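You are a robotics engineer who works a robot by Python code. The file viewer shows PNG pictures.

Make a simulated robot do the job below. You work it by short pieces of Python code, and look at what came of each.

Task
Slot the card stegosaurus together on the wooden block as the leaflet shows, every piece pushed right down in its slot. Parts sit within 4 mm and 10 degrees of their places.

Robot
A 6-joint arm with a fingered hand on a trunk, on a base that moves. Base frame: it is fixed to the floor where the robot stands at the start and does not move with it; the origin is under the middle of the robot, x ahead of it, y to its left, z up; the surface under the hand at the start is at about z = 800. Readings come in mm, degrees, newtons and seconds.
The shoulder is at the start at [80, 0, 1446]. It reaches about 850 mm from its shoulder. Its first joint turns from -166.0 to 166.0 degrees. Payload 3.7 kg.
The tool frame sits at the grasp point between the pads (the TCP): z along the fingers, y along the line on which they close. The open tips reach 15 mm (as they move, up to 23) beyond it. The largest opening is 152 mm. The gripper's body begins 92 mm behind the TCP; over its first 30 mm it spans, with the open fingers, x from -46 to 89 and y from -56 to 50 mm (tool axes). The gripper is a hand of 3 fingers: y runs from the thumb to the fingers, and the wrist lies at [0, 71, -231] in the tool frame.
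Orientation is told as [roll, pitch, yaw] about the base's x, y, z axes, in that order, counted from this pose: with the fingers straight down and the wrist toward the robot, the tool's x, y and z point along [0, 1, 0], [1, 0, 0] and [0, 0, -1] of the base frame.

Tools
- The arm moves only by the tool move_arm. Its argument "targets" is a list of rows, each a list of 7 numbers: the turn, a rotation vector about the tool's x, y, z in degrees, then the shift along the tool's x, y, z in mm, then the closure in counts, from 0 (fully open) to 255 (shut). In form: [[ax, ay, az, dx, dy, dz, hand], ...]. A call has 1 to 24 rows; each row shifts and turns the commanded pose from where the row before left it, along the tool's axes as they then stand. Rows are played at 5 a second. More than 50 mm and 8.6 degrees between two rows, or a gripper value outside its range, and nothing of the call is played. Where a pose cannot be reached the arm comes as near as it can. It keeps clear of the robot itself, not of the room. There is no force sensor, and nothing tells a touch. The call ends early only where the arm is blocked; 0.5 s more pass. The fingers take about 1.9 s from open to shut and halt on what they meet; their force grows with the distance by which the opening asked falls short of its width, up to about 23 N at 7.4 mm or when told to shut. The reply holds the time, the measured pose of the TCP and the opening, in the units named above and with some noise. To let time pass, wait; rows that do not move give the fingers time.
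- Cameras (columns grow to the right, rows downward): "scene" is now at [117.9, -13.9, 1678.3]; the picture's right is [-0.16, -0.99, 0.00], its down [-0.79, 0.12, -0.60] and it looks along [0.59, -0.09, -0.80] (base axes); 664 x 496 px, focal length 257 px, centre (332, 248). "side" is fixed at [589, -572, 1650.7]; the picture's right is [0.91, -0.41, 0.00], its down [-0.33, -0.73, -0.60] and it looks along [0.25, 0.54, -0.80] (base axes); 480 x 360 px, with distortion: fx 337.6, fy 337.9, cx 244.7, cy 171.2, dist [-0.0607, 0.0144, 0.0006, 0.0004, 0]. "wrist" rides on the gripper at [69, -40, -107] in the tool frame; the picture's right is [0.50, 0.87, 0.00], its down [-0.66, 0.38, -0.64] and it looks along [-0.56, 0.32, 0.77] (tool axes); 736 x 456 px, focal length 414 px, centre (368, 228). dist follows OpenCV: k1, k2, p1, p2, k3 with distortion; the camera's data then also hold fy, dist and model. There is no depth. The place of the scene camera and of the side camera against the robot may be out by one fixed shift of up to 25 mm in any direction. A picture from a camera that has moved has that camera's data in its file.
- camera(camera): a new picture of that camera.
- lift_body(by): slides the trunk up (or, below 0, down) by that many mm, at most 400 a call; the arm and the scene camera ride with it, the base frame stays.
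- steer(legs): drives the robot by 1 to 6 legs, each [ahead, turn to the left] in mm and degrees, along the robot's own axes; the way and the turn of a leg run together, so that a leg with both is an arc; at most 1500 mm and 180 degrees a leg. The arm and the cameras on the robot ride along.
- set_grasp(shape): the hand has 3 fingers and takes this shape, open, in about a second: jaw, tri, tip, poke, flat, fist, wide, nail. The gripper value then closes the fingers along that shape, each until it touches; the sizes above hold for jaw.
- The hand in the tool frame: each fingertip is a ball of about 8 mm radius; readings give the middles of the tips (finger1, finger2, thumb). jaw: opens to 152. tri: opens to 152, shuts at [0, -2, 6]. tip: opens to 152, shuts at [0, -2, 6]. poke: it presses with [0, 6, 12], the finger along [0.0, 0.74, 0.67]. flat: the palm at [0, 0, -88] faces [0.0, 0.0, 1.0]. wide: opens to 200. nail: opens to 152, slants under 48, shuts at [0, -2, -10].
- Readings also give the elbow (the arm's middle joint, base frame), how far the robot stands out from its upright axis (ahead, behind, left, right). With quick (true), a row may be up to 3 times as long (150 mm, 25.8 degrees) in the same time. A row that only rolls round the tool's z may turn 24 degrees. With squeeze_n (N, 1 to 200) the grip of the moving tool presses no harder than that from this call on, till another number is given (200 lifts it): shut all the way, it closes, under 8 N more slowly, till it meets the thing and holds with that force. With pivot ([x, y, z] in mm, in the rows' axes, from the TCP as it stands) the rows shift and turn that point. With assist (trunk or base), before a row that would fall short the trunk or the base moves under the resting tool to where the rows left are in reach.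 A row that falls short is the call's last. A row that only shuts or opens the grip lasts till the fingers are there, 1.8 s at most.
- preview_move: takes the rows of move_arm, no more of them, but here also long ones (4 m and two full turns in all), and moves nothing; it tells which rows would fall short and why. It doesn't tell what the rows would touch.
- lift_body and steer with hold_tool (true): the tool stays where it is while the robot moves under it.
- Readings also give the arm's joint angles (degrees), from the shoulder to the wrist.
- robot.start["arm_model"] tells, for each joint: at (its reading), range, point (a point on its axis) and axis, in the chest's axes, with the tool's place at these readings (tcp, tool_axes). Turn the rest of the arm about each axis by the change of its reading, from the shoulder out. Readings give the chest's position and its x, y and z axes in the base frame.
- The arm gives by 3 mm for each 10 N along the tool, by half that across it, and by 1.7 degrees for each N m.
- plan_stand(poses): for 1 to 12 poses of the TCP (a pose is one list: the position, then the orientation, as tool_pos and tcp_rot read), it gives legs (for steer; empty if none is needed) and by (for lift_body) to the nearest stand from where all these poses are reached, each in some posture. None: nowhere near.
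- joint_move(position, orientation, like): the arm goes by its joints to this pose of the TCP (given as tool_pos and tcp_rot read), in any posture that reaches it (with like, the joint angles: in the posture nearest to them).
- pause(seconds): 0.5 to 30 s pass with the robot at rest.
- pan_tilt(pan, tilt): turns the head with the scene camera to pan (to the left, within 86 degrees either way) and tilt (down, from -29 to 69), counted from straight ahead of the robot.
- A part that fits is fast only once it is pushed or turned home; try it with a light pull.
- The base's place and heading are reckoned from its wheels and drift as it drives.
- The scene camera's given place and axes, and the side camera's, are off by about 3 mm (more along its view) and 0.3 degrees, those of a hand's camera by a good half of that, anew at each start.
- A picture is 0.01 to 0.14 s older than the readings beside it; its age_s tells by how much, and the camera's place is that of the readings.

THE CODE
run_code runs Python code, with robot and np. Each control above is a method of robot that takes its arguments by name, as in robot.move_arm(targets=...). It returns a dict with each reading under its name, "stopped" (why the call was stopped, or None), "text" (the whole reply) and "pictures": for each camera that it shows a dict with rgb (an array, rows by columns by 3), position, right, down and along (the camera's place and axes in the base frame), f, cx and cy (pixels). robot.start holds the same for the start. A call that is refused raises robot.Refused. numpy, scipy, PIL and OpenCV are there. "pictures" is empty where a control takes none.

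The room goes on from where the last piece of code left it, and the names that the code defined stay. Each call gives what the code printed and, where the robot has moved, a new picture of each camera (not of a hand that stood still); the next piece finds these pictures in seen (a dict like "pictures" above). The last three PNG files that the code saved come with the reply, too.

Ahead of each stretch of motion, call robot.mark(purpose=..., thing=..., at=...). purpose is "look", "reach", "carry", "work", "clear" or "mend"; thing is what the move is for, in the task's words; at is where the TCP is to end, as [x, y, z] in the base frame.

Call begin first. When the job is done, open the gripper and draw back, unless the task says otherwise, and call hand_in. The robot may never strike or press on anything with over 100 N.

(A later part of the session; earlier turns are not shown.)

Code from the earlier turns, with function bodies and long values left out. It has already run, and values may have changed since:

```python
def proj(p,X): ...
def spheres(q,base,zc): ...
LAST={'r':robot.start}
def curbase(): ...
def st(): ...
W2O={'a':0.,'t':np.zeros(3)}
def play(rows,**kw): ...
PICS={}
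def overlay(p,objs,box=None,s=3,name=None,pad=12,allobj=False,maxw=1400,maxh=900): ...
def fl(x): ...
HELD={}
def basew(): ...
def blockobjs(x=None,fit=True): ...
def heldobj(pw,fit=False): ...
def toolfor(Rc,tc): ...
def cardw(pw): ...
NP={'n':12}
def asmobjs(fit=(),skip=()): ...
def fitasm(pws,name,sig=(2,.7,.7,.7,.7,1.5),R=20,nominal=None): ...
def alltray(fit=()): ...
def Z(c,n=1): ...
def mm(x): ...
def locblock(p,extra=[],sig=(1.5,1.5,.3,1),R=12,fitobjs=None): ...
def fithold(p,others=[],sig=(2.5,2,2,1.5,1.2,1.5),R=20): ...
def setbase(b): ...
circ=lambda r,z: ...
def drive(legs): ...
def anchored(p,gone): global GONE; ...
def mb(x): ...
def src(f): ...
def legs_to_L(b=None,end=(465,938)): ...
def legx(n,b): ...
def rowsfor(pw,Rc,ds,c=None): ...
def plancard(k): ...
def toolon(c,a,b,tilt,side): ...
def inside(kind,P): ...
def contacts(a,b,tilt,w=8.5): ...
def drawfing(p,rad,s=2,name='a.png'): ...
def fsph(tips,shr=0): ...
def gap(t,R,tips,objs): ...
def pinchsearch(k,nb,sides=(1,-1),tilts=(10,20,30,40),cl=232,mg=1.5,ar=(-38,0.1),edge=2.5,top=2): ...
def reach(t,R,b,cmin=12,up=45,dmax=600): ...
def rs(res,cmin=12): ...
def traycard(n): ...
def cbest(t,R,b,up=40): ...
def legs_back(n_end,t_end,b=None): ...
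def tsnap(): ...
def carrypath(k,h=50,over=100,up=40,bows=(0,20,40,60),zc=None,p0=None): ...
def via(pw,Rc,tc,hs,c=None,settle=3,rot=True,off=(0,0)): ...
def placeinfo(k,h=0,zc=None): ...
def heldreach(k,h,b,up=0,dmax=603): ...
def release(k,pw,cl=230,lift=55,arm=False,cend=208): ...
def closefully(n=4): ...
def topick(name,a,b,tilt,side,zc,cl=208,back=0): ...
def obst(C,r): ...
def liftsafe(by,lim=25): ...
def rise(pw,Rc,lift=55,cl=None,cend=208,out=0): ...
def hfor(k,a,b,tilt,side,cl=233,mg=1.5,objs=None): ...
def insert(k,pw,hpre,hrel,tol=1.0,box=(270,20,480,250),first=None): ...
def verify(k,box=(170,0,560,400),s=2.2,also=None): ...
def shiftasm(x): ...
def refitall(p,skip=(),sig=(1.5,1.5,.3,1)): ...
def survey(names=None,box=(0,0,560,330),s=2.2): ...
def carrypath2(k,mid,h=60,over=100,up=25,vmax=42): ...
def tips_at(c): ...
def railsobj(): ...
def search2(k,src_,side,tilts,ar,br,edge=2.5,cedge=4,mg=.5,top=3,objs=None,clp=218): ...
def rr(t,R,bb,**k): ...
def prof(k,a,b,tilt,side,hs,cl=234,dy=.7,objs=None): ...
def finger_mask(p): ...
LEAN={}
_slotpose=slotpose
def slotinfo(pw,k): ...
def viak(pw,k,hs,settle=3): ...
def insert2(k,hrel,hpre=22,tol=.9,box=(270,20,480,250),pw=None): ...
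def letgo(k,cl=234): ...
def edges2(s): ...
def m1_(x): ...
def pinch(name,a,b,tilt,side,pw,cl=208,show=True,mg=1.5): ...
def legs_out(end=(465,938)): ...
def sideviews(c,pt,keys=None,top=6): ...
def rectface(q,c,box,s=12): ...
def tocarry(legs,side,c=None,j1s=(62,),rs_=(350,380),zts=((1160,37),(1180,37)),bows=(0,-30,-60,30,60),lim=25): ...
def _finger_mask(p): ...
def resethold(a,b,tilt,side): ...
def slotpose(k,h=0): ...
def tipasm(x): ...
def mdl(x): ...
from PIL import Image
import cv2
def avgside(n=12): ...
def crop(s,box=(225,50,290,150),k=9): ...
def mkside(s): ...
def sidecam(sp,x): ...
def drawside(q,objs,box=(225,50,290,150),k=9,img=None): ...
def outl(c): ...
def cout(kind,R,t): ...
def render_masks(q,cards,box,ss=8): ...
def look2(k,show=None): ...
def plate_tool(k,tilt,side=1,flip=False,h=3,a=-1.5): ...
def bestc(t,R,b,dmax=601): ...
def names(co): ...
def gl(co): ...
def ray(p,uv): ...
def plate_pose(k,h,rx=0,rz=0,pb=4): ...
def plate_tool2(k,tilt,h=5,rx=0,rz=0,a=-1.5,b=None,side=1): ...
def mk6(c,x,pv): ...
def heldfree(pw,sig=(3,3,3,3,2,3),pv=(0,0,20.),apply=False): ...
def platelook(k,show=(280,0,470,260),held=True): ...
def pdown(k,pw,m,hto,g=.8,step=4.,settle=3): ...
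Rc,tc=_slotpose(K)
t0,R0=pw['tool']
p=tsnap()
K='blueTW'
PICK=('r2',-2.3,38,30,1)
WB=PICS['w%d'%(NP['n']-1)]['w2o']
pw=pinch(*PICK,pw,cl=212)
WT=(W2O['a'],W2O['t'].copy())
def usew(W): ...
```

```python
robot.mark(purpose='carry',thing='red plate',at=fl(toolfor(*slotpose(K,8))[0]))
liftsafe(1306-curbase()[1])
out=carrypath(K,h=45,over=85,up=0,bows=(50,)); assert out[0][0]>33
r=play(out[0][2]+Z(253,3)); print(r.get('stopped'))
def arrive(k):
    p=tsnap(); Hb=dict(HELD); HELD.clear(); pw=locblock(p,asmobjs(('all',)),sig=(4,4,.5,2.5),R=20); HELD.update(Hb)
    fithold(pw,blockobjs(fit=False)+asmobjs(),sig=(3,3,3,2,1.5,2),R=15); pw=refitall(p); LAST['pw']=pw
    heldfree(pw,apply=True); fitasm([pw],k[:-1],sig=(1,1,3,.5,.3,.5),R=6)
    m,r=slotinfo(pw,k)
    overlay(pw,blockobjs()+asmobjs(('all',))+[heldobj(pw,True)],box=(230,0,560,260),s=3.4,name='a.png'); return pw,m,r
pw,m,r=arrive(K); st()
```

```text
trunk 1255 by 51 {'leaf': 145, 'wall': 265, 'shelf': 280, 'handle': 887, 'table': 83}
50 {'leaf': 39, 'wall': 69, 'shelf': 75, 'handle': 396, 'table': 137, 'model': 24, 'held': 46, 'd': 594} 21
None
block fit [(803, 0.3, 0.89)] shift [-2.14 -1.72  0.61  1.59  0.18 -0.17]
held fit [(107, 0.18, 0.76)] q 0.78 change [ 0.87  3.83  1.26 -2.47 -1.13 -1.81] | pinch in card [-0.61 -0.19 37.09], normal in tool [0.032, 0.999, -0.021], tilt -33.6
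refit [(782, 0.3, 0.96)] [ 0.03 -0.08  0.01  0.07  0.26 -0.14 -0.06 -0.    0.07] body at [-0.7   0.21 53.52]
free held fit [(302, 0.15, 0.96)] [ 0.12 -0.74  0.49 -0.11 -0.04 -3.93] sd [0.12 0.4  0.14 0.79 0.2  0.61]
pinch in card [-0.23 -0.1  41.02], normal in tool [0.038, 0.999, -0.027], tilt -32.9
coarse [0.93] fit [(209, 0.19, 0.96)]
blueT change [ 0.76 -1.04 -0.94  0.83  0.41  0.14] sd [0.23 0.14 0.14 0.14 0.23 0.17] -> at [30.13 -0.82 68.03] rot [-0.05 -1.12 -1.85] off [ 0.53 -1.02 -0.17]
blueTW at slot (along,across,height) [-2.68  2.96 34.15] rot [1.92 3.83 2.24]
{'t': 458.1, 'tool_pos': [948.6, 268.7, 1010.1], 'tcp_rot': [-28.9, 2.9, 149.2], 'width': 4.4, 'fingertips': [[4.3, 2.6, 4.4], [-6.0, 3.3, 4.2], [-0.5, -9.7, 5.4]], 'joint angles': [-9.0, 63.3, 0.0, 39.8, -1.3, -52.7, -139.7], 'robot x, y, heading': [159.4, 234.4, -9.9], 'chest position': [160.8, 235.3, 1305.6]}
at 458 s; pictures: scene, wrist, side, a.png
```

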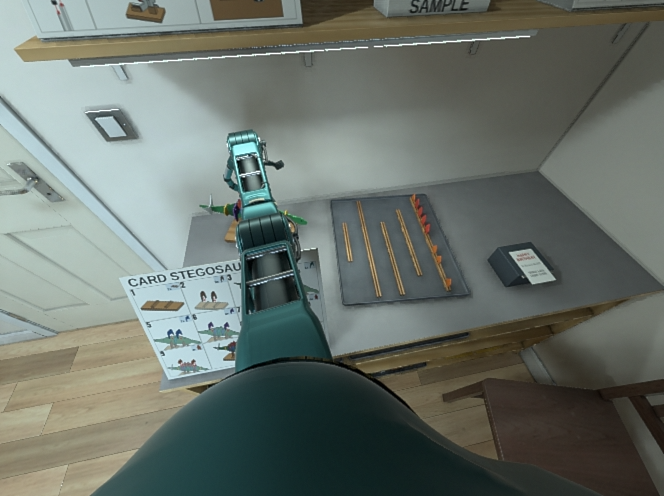

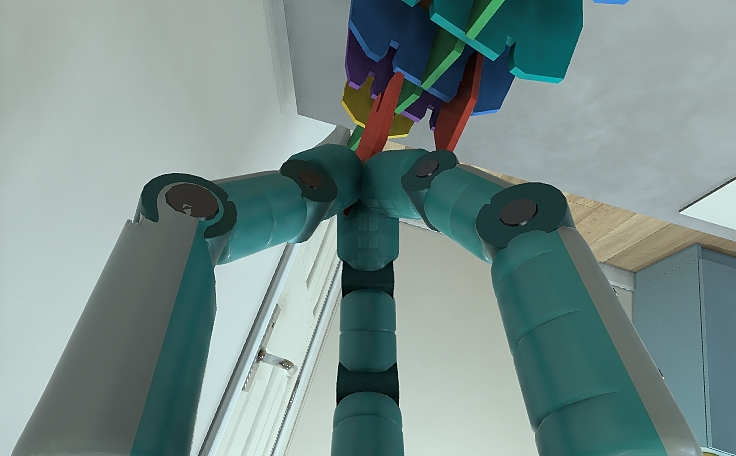

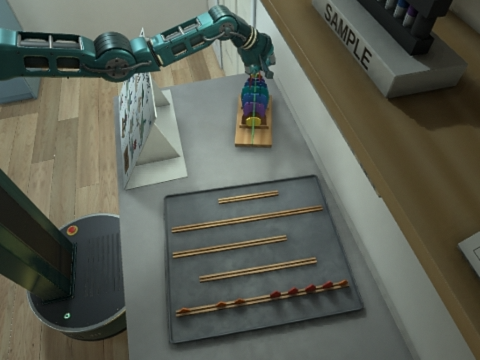

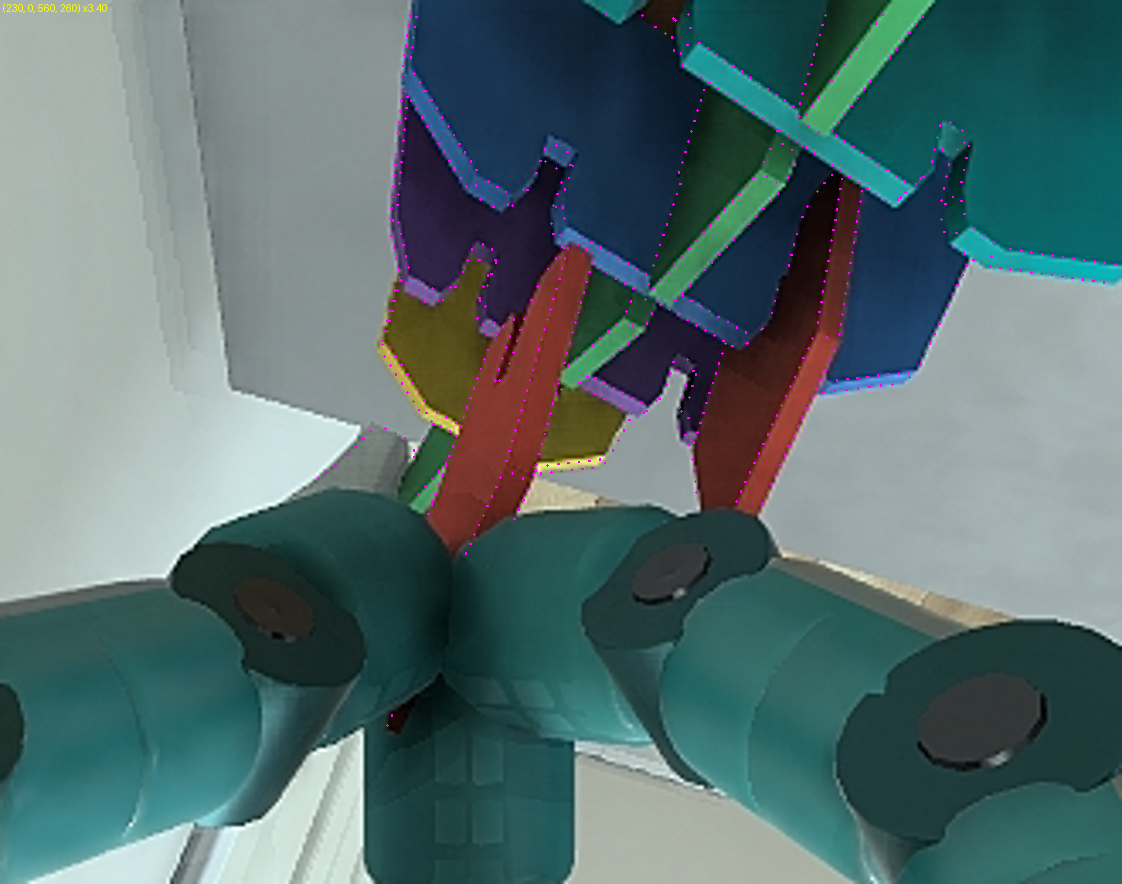

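```python
p_old=pw
p=tsnap(); print(p['state']['t'], seen['wrist'].get('age_s'))
a_=cv2.resize(p_old['rgb'][50:240,310:430],None,fx=4,fy=4,interpolation=cv2.INTER_CUBIC); b_=cv2.resize(p['rgb'][50:240,310:430],None,fx=4,fy=4,interpolation=cv2.INTER_CUBIC)
Image.fromarray(np.clip(np.hstack([a_,b_])*1.8,0,255).astype(np.uint8)).save('b.png')
pw=refitall(p); heldfree(pw,apply=True); m,r=slotinfo(pw,K); LAST['pw']=pw
overlay(pw,blockobjs()+asmobjs(('all',))+[heldobj(pw,True)],box=(300,40,450,240),s=4.4,name='a.png')
```

```text
458.1 0.085
refit [(776, 0.23, 0.96)] [ 0.06 -0.09  0.03  0.15  0.27 -0.14 -0.05 -0.   -0.04] body at [-0.76  0.19 53.52]
free held fit [(296, 0.15, 0.92)] [ 0.21 -1.75 -0.17  0.91  0.27 -1.45] sd [0.11 0.41 0.12 0.48 0.12 0.31]
pinch in card [-0.45 -0.29 42.5 ], normal in tool [0.033, 0.999, -0.029], tilt -31.1
blueTW at slot (along,across,height) [-1.38  3.28 32.46] rot [2.2  2.08 2.  ]
at 458 s; pictures: b.png, a.png
```

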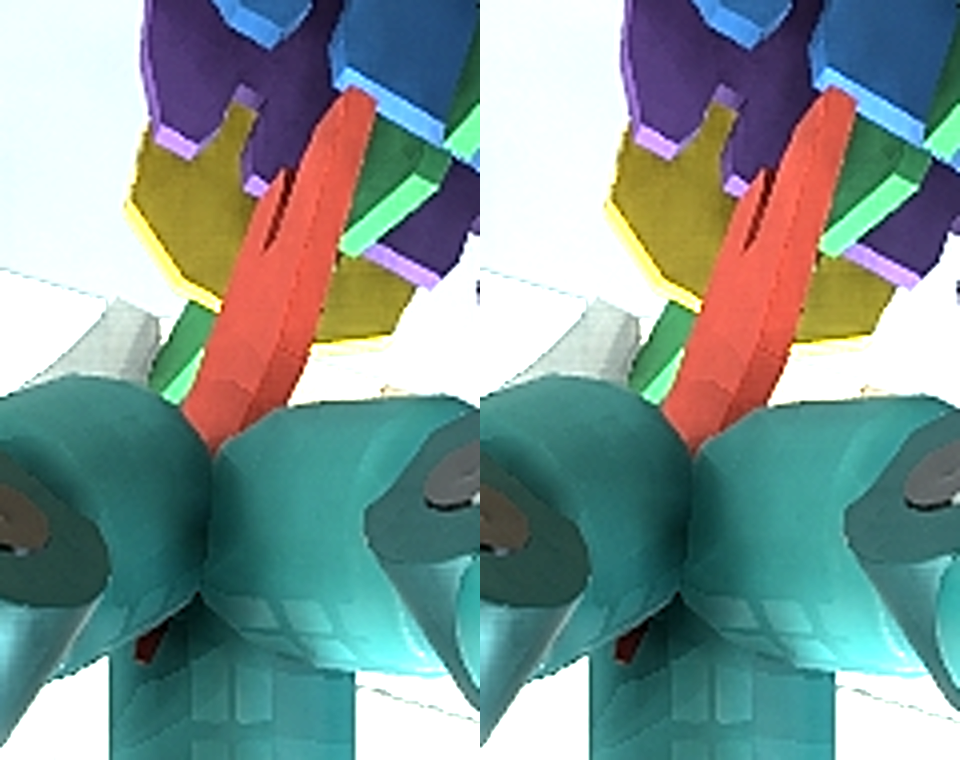

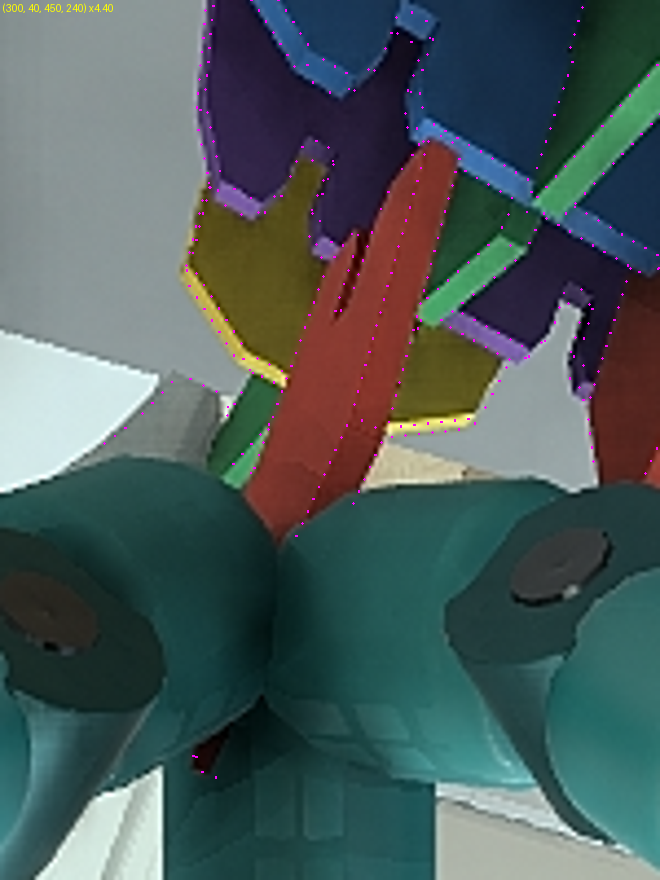

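```python
for i in range(3): heldfree(pw,apply=True)
m,r=slotinfo(pw,K)
def zoomheld(pw,box,k=8,gain=1.8,name='a.png'):
    c=cardw(pw); im=cv2.resize(pw['rgb'][box[1]:box[3],box[0]:box[2]],None,fx=k,fy=k,interpolation=cv2.INTER_CUBIC); im=np.clip(im*gain,0,255).astype(np.uint8); im0=im.copy()
    for sgn in(-1,1):
        uv=proj(pw,cout(HELD['kind'],c.R,c.t+c.R[:,1]*1.4*sgn)); cv2.polylines(im,[((uv-box[:2]+.5)*k).astype(np.int32)],True,(0,255,255) if sgn<0 else (255,255,255),1)
    Image.fromarray(np.hstack([im0,im])).save(name)
zoomheld(pw,(335,65,415,160),k=8,gain=1.3); zoomheld(pw,(330,190,375,225),k=14,gain=3,name='b.png')
```

```text
free held fit [(305, 0.16, 0.96)] [-0.22  1.07 -0.19  1.55  0.37 -0.89] sd [0.11 0.35 0.11 0.39 0.1  0.29]
pinch in card [-2.43 -0.75 43.34], normal in tool [0.033, 0.999, -0.024], tilt -32.2
free held fit [(304, 0.16, 0.96)] [-0.01  0.07 -0.02  0.08  0.02 -0.06] sd [0.11 0.35 0.11 0.38 0.1  0.28]
pinch in card [-2.54 -0.78 43.4 ], normal in tool [0.032, 0.999, -0.023], tilt -32.3
free held fit [(304, 0.16, 0.96)] [-0.    0.01 -0.    0.    0.   -0.  ] sd [0.11 0.35 0.11 0.38 0.1  0.28]
pinch in card [-2.55 -0.78 43.4 ], normal in tool [0.032, 0.999, -0.023], tilt -32.3
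blueTW at slot (along,across,height) [-0.06  3.59 31.46] rot [1.95 3.22 1.82]
at 458 s; pictures: a.png, b.png
```

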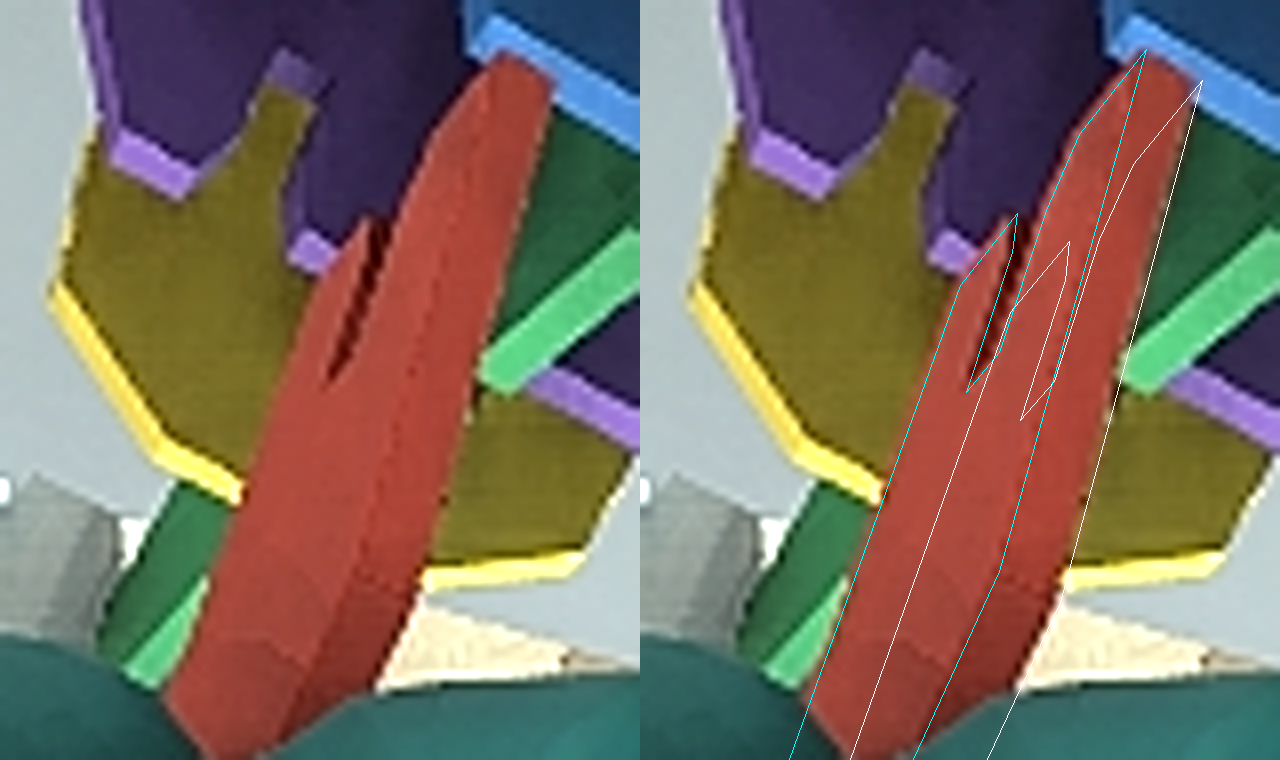

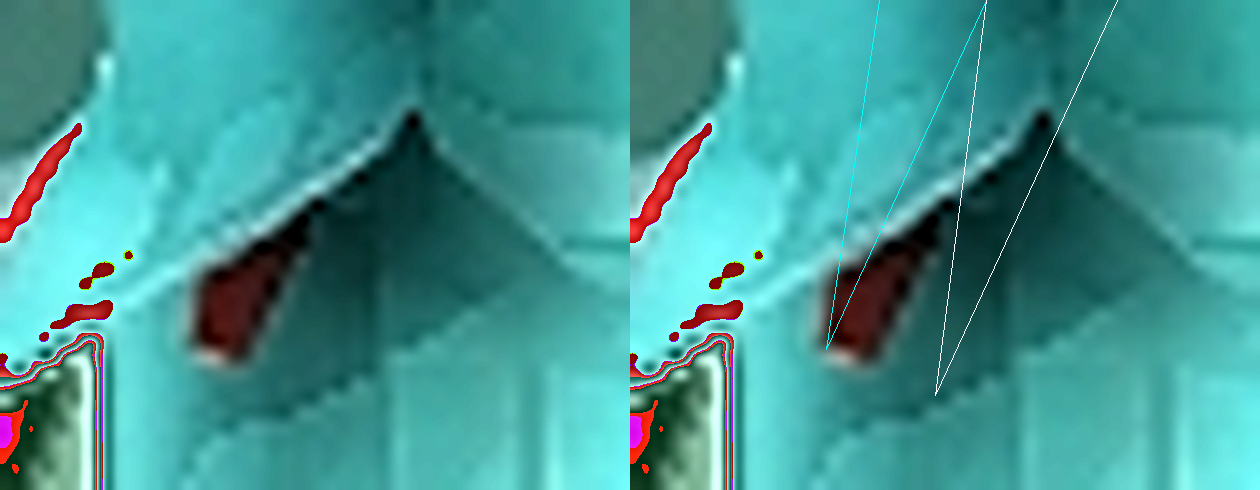

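```python
def platelook(k,show=(280,0,470,260),held=True,rib=True):
    p=tsnap(); pw=refitall(p)
    if held:
        for i in range(3):
            x=heldfree(pw,sig=(1.5,1.5,1.5,.7,.7,1.5),apply=True)
            if np.abs(x).max()<.5: break
    if rib: fitasm([pw],k[:-1],sig=(.7,.7,2,.4,.3,.3),R=6)
    LAST['pw']=pw; m,r=slotinfo(pw,k)
    if show: overlay(pw,blockobjs()+asmobjs(('all',))+[heldobj(pw,True)],box=show,s=3.4,name='a.png')
    return pw,m,r
LEAN[K]=(-3,-1,6)
viak(pw,K,[28,24])
pw,m,r=platelook(K); placeinfo(K,5)
```

```text
refit [(871, 0.22, 0.89)] [ 0.46  1.98 -0.04 -0.56  0.2  -0.27  0.07 -0.56  0.  ] body at [-0.69 -0.37 53.52]
free held fit [(312, 0.12, 0.98)] [ 0.03  0.01  0.03 -0.06 -0.02  0.09] sd [0.09 0.24 0.09 0.29 0.08 0.22]
pinch in card [-2.49 -0.75 43.31], normal in tool [0.033, 0.999, -0.024], tilt -32.3
coarse [0.94] fit [(214, 0.22, 0.96)]
blueT change [ 0.14 -0.01 -0.02  0.01  0.16  0.02] sd [0.22 0.15 0.17 0.15 0.21 0.15] -> at [30.3  -1.41 68.05] rot [ 0.09 -1.17 -1.87] off [ 0.7  -1.61 -0.15]
blueTW at slot (along,across,height) [-0.25 -1.51 24.8 ] rot [-0.22  0.13  0.07]
h 5 reach 587 [  -8.   58.    0.   43.    1.  -48. -139.] {'leaf': 13, 'wall': 78, 'shelf': 157, 'handle': 401, 'table': 208} open {'body': 3.7, 'teal': 9.8, 'blueTF': 7.4} shut {'body': 11.1, 'blueTF': 9.2}
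at 459 s; pictures: scene, wrist, side, a.png
```

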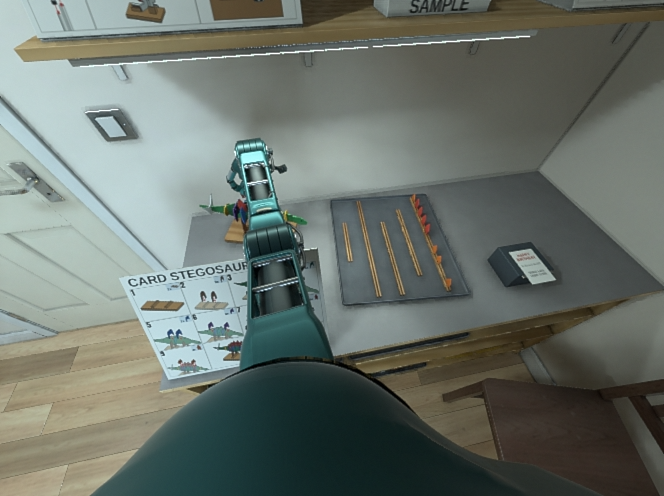

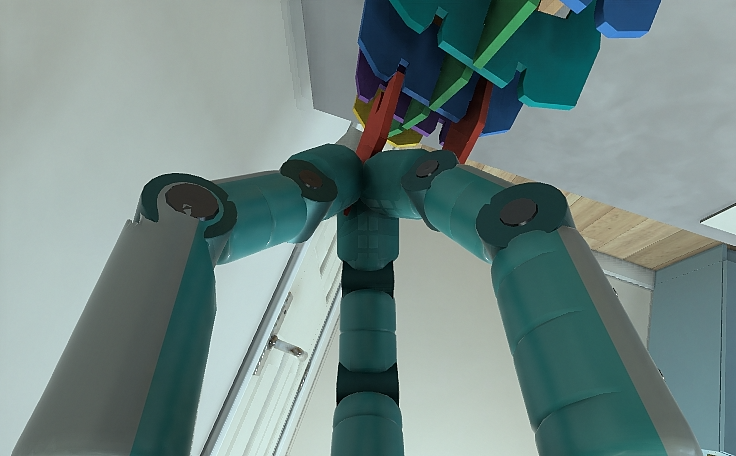

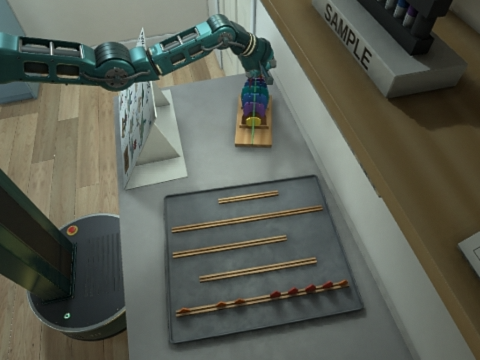

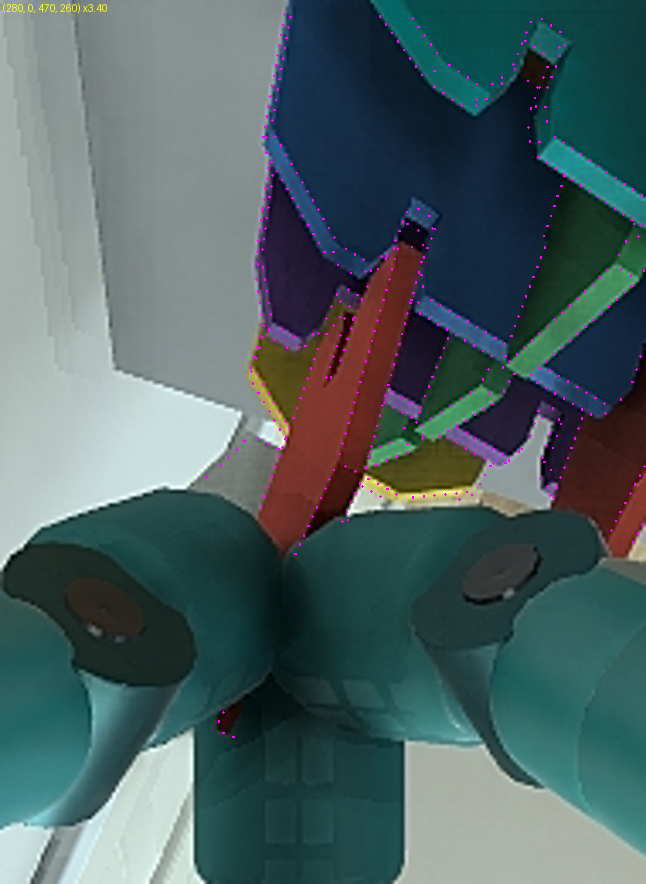

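```python
base,zc=curbase(); print('now',obst(*spheres(np.array(LAST['r']['joint angles']),base,zc)))
for ln in ((-2,-1),(-1,-1),(-1,0),(-.5,0),(0,0)):
    LEAN[K]=ln+(6,); print(ln)
    for h in (22,13,5): placeinfo(K,h)
```

```text
now {'leaf': np.float64(23.617815240661045), 'wall': np.float64(74.28728651958761), 'shelf': np.float64(133.29482496581062), 'handle': np.float64(403.0422350739565), 'table': np.float64(231.3044315508239)}
(-2, -1)
h 22 reach 587 [  -8.   60.    0.   44.    2.  -51. -139.] {'leaf': 23, 'wall': 77, 'shelf': 138, 'handle': 401, 'table': 226} open {} shut {}
h 13 reach 589 [  -8.   59.    0.   42.    2.  -49. -139.] {'leaf': 21, 'wall': 77, 'shelf': 146, 'handle': 401, 'table': 217} open {'body': 11.8, 'blueTF': 10.3} shut {}
h 5 reach 590 [  -8.   59.    0.   41.    2.  -47. -140.] {'leaf': 19, 'wall': 77, 'shelf': 154, 'handle': 401, 'table': 209} open {'body': 3.9, 'teal': 10.1, 'blueTF': 7.9} shut {'body': 11.4, 'blueTF': 10.1}
(-1, -1)
h 22 reach 590 [  -8.   61.    0.   41.    2.  -50. -139.] {'leaf': 27, 'wall': 76, 'shelf': 135, 'handle': 401, 'table': 226} open {} shut {}
h 13 reach 592 [  -8.   61.    0.   40.    2.  -49. -140.] {'leaf': 26, 'wall': 76, 'shelf': 144, 'handle': 401, 'table': 217} open {'blueTF': 10.8} shut {}
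h 5 reach 594 [  -8.   61.    0.   38.    2.  -47. -140.] {'leaf': 25, 'wall': 76, 'shelf': 152, 'handle': 401, 'table': 209} open {'body': 4.2, 'teal': 10.3, 'blueTF': 8.5} shut {'body': 11.7, 'blueTF': 11.0}
(-1, 0)
h 22 reach 591 [  -8.   61.    0.   40.    3.  -50. -141.] {'leaf': 28, 'wall': 75, 'shelf': 135, 'handle': 402, 'table': 226} open {} shut {}
h 13 reach 593 [  -8.   61.    0.   39.    3.  -48. -141.] {'leaf': 28, 'wall': 75, 'shelf': 144, 'handle': 402, 'table': 217} open {'blueTF': 11.2} shut {}
h 5 reach 595 [  -8.   61.    0.   37.    4.  -46. -141.] {'leaf': 27, 'wall': 75, 'shelf': 152, 'handle': 402, 'table': 209} open {'body': 4.2, 'teal': 10.3, 'blueTF': 8.8} shut {'body': 11.7, 'blueTF': 10.9}
(-0.5, 0)
h 22 reach 593 [  -8.   62.    0.   39.    4.  -50. -141.] {'leaf': 30, 'wall': 75, 'shelf': 134, 'handle': 402, 'table': 226} open {} shut {}
h 13 reach 595 [  -8.   62.    0.   37.    4.  -48. -141.] {'leaf': 31, 'wall': 74, 'shelf': 143, 'handle': 402, 'table': 217} open {'blueTF': 11.4} shut {}
h 5 reach 597 [  -8.   62.    0.   35.    4.  -46. -141.] {'leaf': 31, 'wall': 74, 'shelf': 151, 'handle': 402, 'table': 209} open {'body': 4.4, 'teal': 10.4, 'blueTF': 9.1} shut {'body': 11.8, 'blueTF': 11.3}
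(0, 0)
h 22 reach 594 [  -7.   63.    0.   37.    4.  -49. -141.] {'leaf': 33, 'wall': 74, 'shelf': 133, 'handle': 402, 'table': 226} open {} shut {}
h 13 reach 596 [  -7.   63.    0.   35.    4.  -47. -141.] {'leaf': 33, 'wall': 74, 'shelf': 142, 'handle': 402, 'table': 217} open {'blueTF': 11.7} shut {}
h 5 reach 598 [  -7.   63.    0.   33.    4.  -46. -142.] {'leaf': 34, 'wall': 74, 'shelf': 150, 'handle': 402, 'table': 209} open {'body': 4.5, 'teal': 10.5, 'blueTF': 9.4} shut {'blueTF': 11.7}
at 459 s; pictures: none, as the robot has not moved
```

```python
LEAN.pop(K)
viak(pw,K,[23.5])
pw,m,r=platelook(K)
if abs(m[:2]).max()<1.3 and abs(r).max()<1.5:
    pdown(K,pw,m,13.5); pw,m,r=platelook(K)
```

```text
refit [(857, 0.23, 0.89)] [ 1.   -0.28  0.03  0.92  0.12 -0.11  0.18 -0.12  0.11] body at [-0.51 -0.46 53.52]
free held fit [(297, 0.14, 0.97)] [ 0.06 -0.1  -0.02 -0.43 -0.12  0.33] sd [0.1  0.29 0.12 0.49 0.13 0.39]
pinch in card [-2.02 -0.6  42.98], normal in tool [0.032, 0.999, -0.025], tilt -32.2
coarse [0.93] fit [(203, 0.21, 0.96)]
blueT change [-0.   -0.02  0.06 -0.09  0.13 -0.07] sd [0.22 0.14 0.16 0.13 0.22 0.12] -> at [30.62 -1.43 67.98] rot [ 0.08 -1.09 -1.81] off [ 1.02 -1.63 -0.22]
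blueTW at slot (along,across,height) [-0.81  0.35 23.84] rot [-0.11  0.01 -0.04]
refit [(767, 0.23, 0.77)] [ 0.94 -0.49 -0.06 -0.51  0.18 -0.06 -0.02  0.05  0.11] body at [-0.53 -0.38 53.52]
free held fit [(287, 0.17, 0.95)] [ 0.18 -0.33 -0.04  0.17  0.06 -0.16] sd [0.12 0.45 0.11 0.36 0.09 0.27]
pinch in card [-2.06 -0.59 43.16], normal in tool [0.029, 0.999, -0.027], tilt -31.9
coarse [0.93] fit [(205, 0.22, 0.94)]
blueT change [-0.28 -0.75  1.46  0.29  0.23 -0.11] sd [0.22 0.13 0.17 0.12 0.22 0.12] -> at [30.82 -1.68 67.87] rot [-0.22 -1.72 -0.36] off [ 1.22 -1.88 -0.33]
blueTW at slot (along,across,height) [-1.11 -0.17 13.1 ] rot [ 0.75 -0.53 -1.51]
at 462 s; pictures: scene, wrist, side, a.png
```

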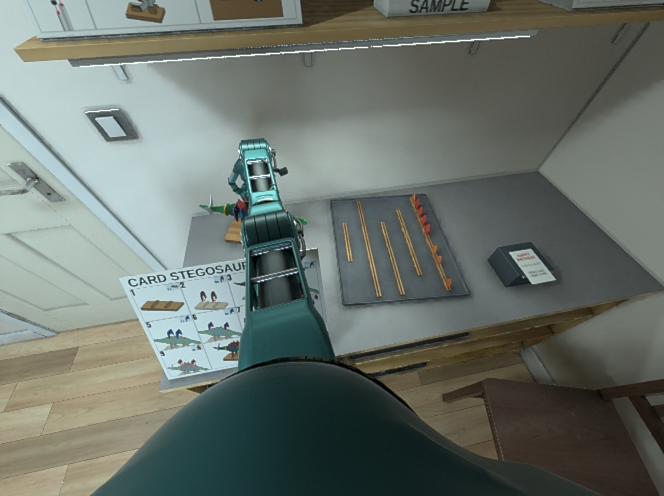

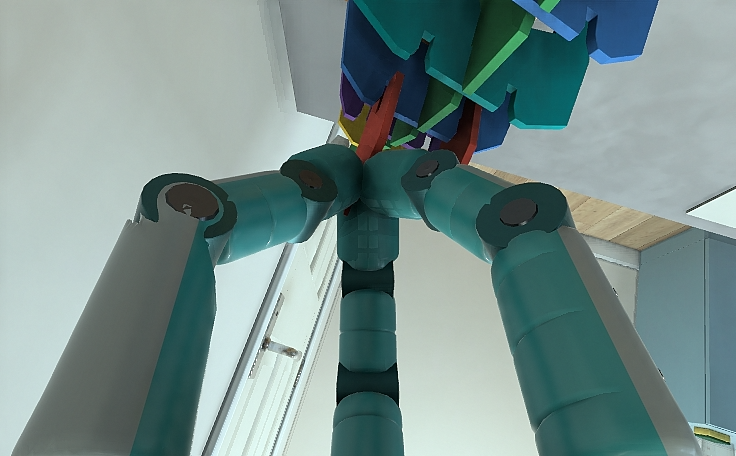

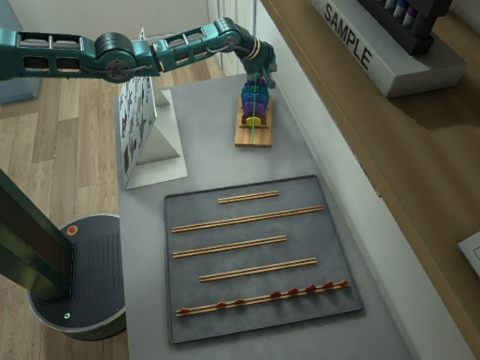

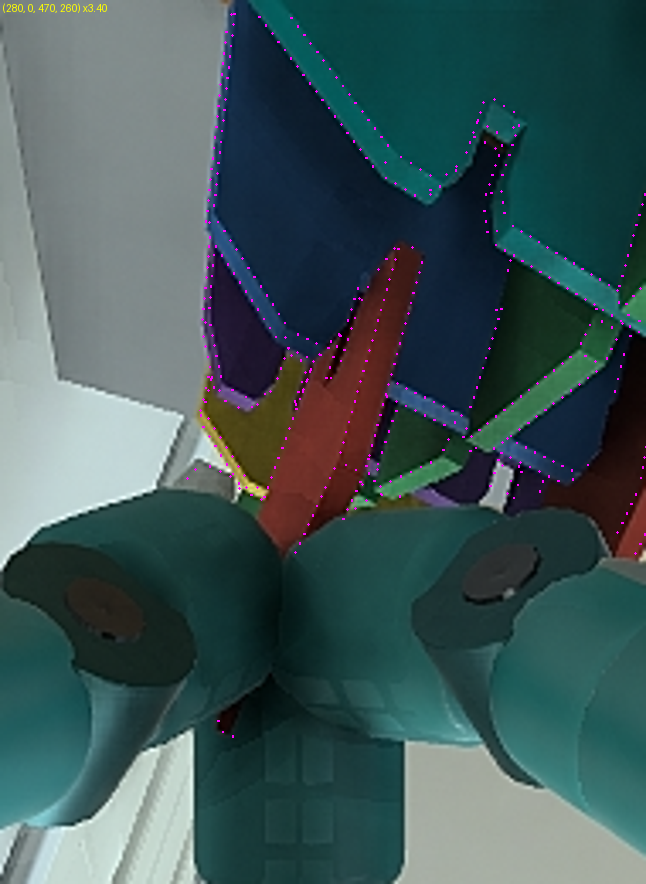

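```python
pdown(K,pw,m,7.0,g=.5,step=3)
pw,m,r=platelook(K)
print({a:v for a,v in gap(*pw['tool'],tips_at(230),asmobjs()).items() if v<10})
```

```text
refit [(725, 0.24, 0.77)] [-1.77  1.12  0.18  0.21  0.06 -0.01 -0.47  0.08  0.05] body at [-1.   -0.28 53.51]
free held fit [(254, 0.14, 0.97)] [-0.06  0.18 -0.03 -0.27 -0.06  0.03] sd [0.16 0.67 0.13 0.42 0.11 0.31]
pinch in card [-1.86 -0.55 43.13], normal in tool [0.03, 0.999, -0.026], tilt -32.1
coarse [0.96] fit [(179, 0.32, 0.94)]
blueT change [-0.25 -0.26  2.42  0.2  -0.21 -0.09] sd [0.28 0.17 0.23 0.15 0.25 0.15] -> at [30.13 -1.79 67.78] rot [-0.51 -1.92  2.06] off [ 0.53 -1.99 -0.42]
blueTW at slot (along,across,height) [-1.5  -0.73  7.21] rot [ 0.9  -0.49 -3.93]
{'body': 6.4, 'blueTF': 9.5}
at 463 s; pictures: scene, wrist, side, a.png
```

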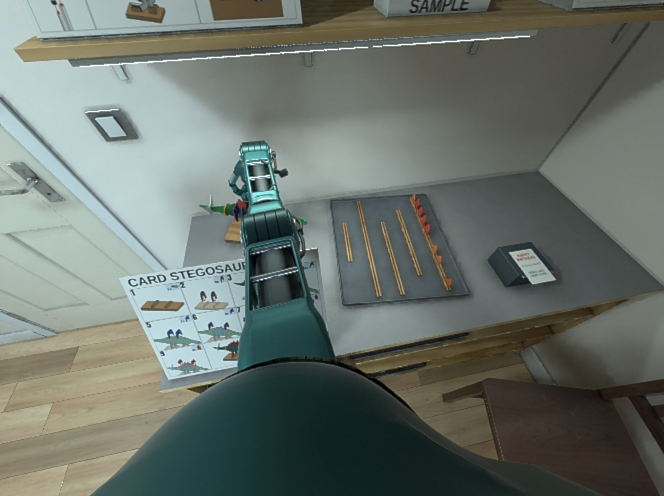

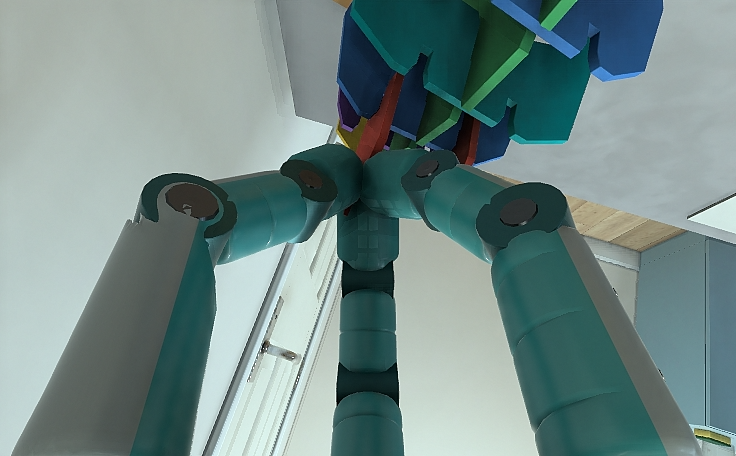

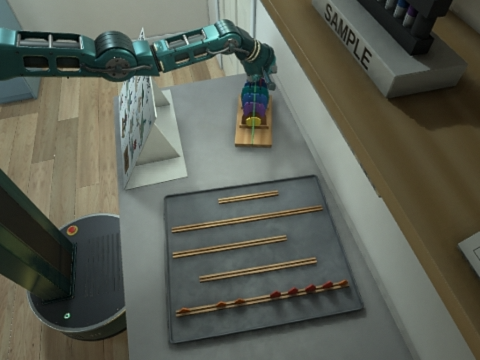

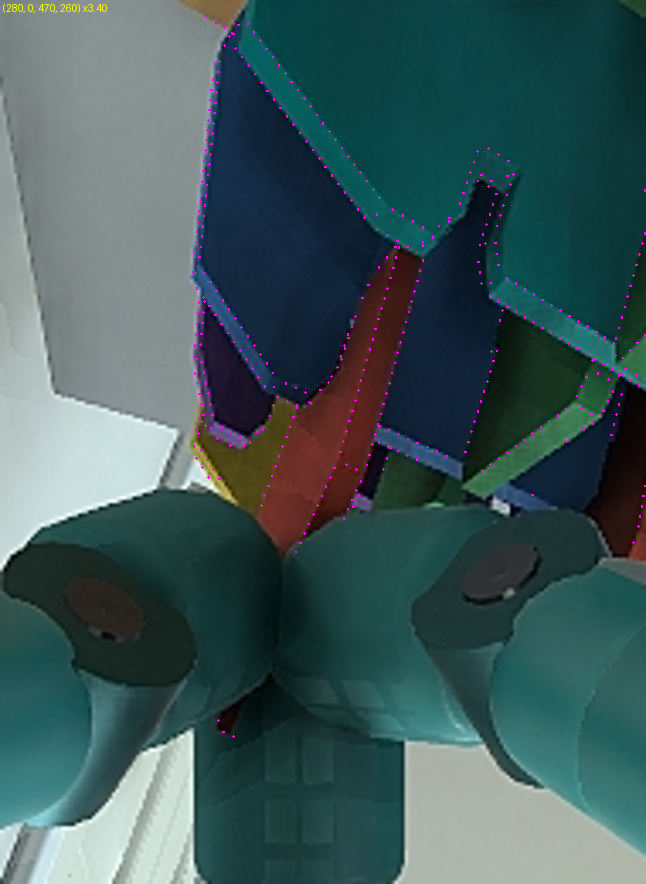

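```python
Rc,tc=_slotpose(K)
play(rowsfor(pw,Rc,[(-.6,.3,-2.5)],c=253)+Z(253,2))
pw,m,r=platelook(K,show=None); assert m[2]<6.5
letgo(K,cl=231)
pw=verify(K,box=(250,0,500,280),s=3.2)
t0,R0=pw['tool']
for u in (0,5,10,20,30): print(u,{a:v for a,v in gap(t0+Rc@[0,0,u],R0,LAST['r']['fingertips'],asmobjs()).items() if v<8})
```

```text
refit [(729, 0.24, 0.78)] [ 0.28 -0.09 -0.18  0.15 -0.06  0.03  0.14 -0.01 -0.04] body at [-0.86 -0.3  53.52]
free held fit [(221, 0.15, 0.97)] [-0.1   0.08  0.08 -0.34 -0.07  0.39] sd [0.2  0.72 0.16 0.56 0.14 0.49]
pinch in card [-1.56 -0.51 42.73], normal in tool [0.032, 0.999, -0.025], tilt -32.1
coarse [0.96] fit [(150, 0.24, 0.88)]
blueT change [ 0.2   0.41  0.06 -0.18  0.09  0.2 ] sd [0.29 0.17 0.25 0.15 0.26 0.15] -> at [30.36 -1.61 67.98] rot [-0.31 -1.54  2.13] off [ 0.76 -1.81 -0.22]
blueTW at slot (along,across,height) [-1.88 -0.51  4.46] rot [ 0.37 -0.13 -3.9 ]
open [[13.0, 7.0, 6.2], [-11.7, 7.4, 6.2], [0.4, -15.0, 5.9]]
block fit [(721, 0.27, 0.75)] shift [-0.08 -0.05  0.03 -0.16  0.   -0.  ]
refit [(725, 0.26, 0.75)] [ 0.2   0.35 -0.02  0.01  0.06 -0.02 -0.52 -0.    0.01] body at [-1.37 -0.3  53.52]
coarse [0.87] fit [(152, 0.15, 0.98)]
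blueTW change [ 1.72 -2.    1.17 -0.4  -0.01  0.42] sd [0.2  1.15 0.15 0.45 0.09 0.52] -> at [ 30.24 -16.55 108.61] rot [ 0.23 -1.65  3.32] off [ 0.64 -0.75  0.61]
0 {'body': 3.8, 'blueTW': 0.3}
5 {'blueTW': 0.5}
10 {'blueTW': 1.4}
20 {'blueTW': 7.7}
30 {}
at 465 s; pictures: scene, wrist, side, a.png
```

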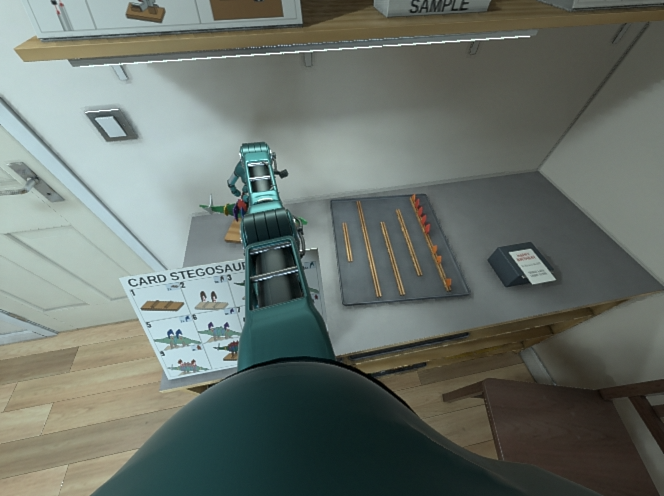

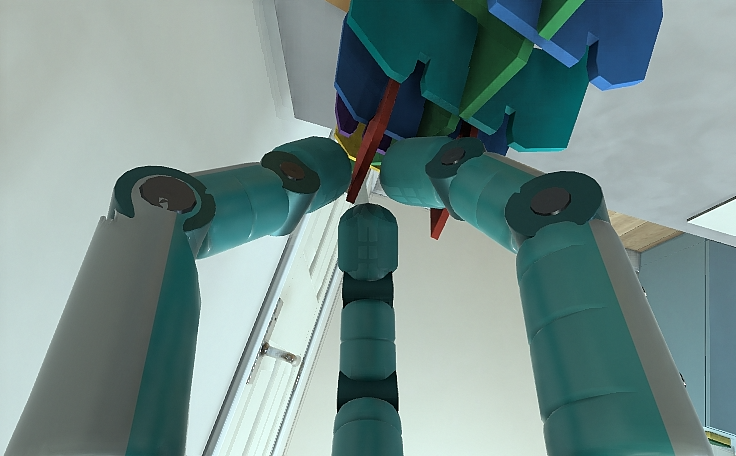

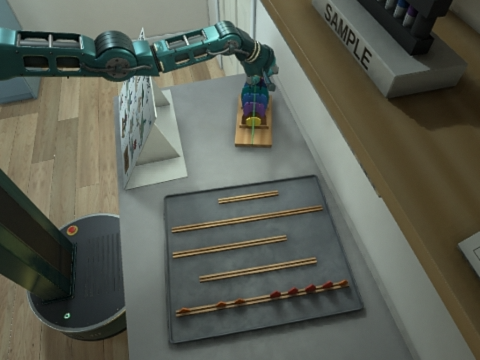

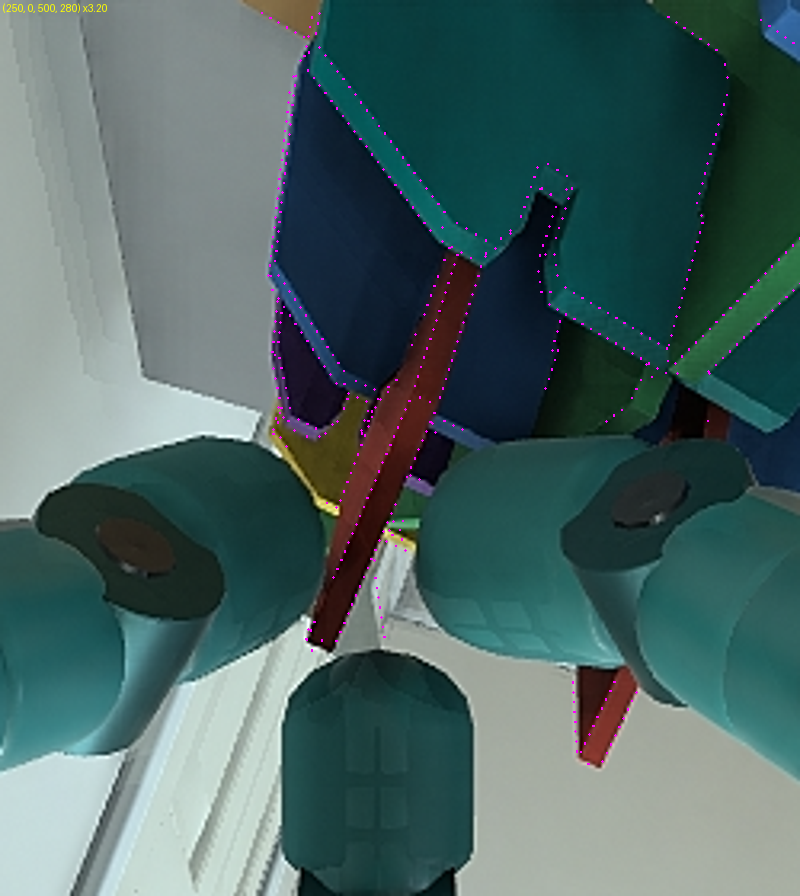

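```python
rise(pw,Rc,50,cl=228,cend=212)
p=tsnap(); pw=refitall(p)
for k in ('blueT','teal','blueTF','blueTW'): fitasm([pw],k,sig=(1.5,1.5,2,.5,.4,.7),R=8)
overlay(pw,blockobjs()+asmobjs(('all',)),box=(250,0,570,220),s=3.2,name='b.png')
WB=(W2O['a'],W2O['t'].copy()); usew(WT)
K='tealF'; PICK=('r4',-1.5,34,45,1)
print(rr(*toolon(traycard('r4'),*PICK[1:]),basew()))
```

```text
refit [(874, 0.33, 0.96)] [ 1.22 -0.76 -0.4   0.62  0.13 -0.08 -0.14 -0.06  0.01] body at [-1.51 -0.35 53.51]
coarse [0.98] fit [(142, 0.17, 0.99)]
blueT change [ 0.94  1.01  0.2  -0.44 -0.03  0.84] sd [0.37 0.2  0.19 0.24 0.36 0.31] -> at [29.67 -1.21 68.81] rot [ 0.6  -0.49  2.34] off [ 0.07 -1.41  0.61]
coarse [0.95] fit [(108, 0.12, 0.98)]
teal change [-0.17 -0.71  0.28  0.35  0.16 -0.12] sd [0.33 0.16 0.17 0.29 0.35 0.43] -> at [-1.26 -1.42 65.47] rot [ 0.03 -0.32 -1.92] off [-0.96 -1.62 -0.13]
coarse [0.96] fit [(161, 0.1, 1.0)]
blueTF change [ 0.33  0.12  3.58 -0.58  0.25 -0.37] sd [0.18 0.43 0.18 0.3  0.14 0.41] -> at [ 28.81  15.32 106.84] rot [-0.33  0.12  3.15] off [-0.79 -0.88 -1.16]
coarse [0.96] fit [(116, 0.12, 1.0)]
blueTW change [-0.33 -0.06  0.47 -0.02 -0.13  0.08] sd [0.15 0.77 0.16 0.4  0.09 0.55] -> at [ 30.09 -16.75 108.69] rot [-0.09 -1.71  3.78] off [ 0.49 -0.95  0.69]
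c56@1140(1050-1140 m42)
at 466 s; pictures: scene, wrist, side, b.png
```

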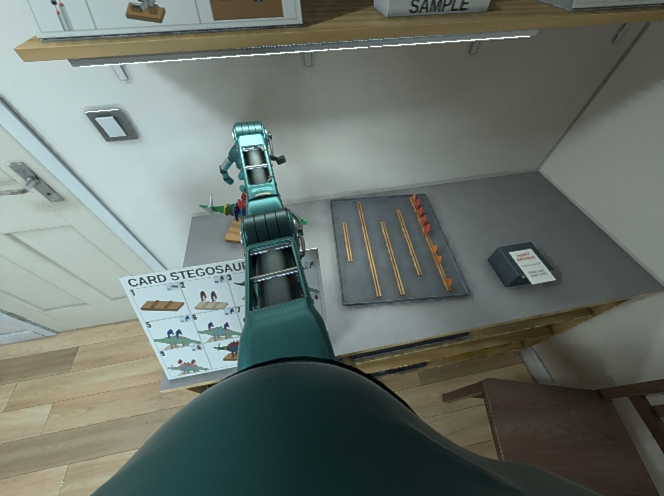

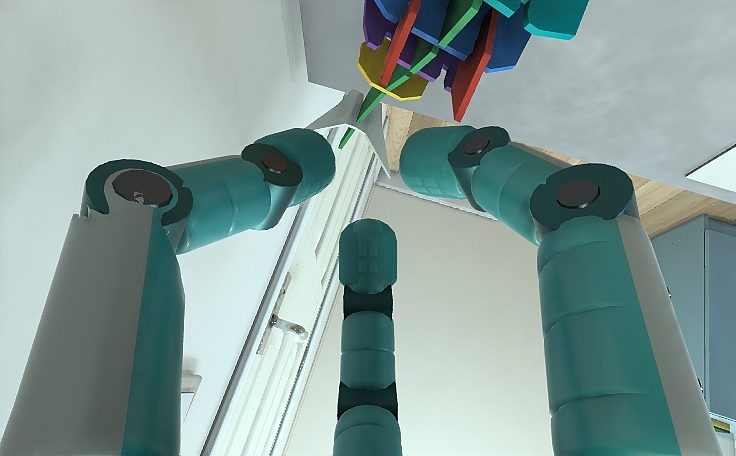

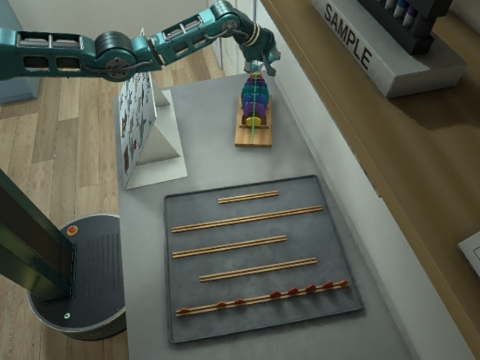

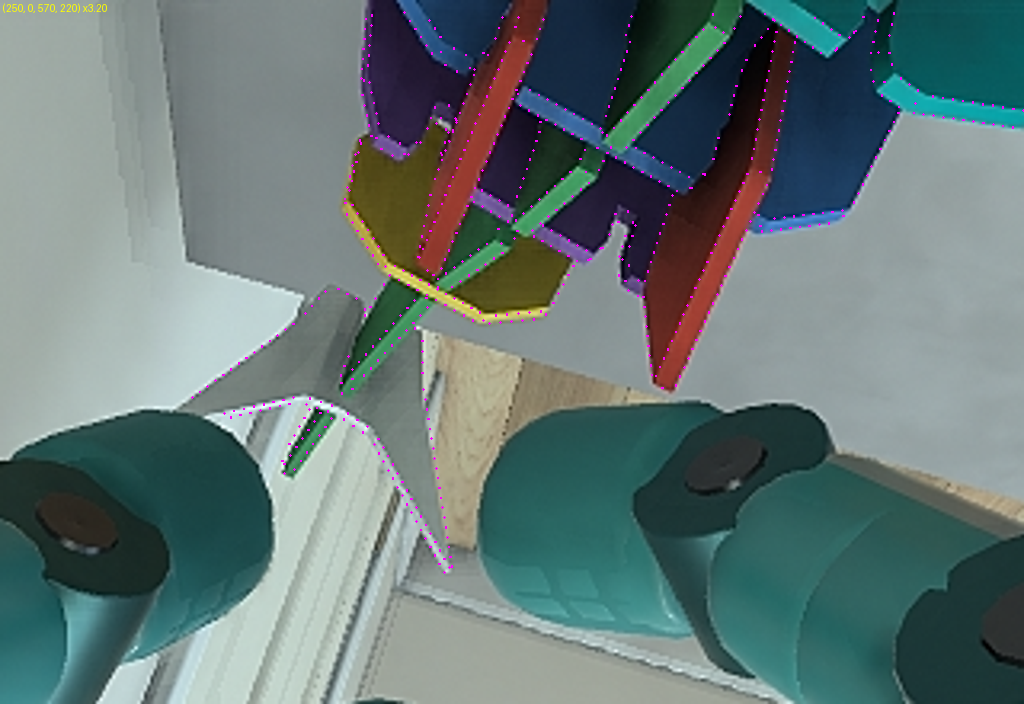

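```python
pw=topick(*PICK,zc=1130,cl=212)
overlay(pw,alltray(('all','rails')),box=(200,0,560,260),s=3,name='a.png'); st()
```

```text
reach at pinch 598
approach {'leaf': 37, 'wall': 68, 'shelf': 99, 'handle': 423, 'table': 261, 'model': 42} bow 0 end [  39.   63.    0.   45.  -16.  -53. -105.] {'leaf': 115, 'wall': 211, 'shelf': 310, 'handle': 878, 'table': 100}
coarse [0.91] fit [(1095, 0.22, 0.97)]
tray shift [0.06 0.67 0.15 0.6 ] sd [0.12 0.01 0.02 0.03] base [154.07 207.02  -2.28] dz 1.6
hover err [ 0.94 -0.11 -0.81]
{'t': 472.5, 'tool_pos': [764.5, -321.5, 889.8], 'tcp_rot': [-44.7, 0.0, 76.4], 'width': 27.2, 'fingertips': [[17.8, 10.0, 5.8], [-17.9, 10.0, 5.4], [0.2, -20.8, 5.4]], 'joint angles': [38.9, 63.8, 0.0, 43.5, -16.0, -52.4, -104.6], 'robot x, y, heading': [159.4, 234.4, -9.9], 'chest position': [160.0, 235.0, 1129.5]}
at 472 s; pictures: scene, wrist, side, a.png
```

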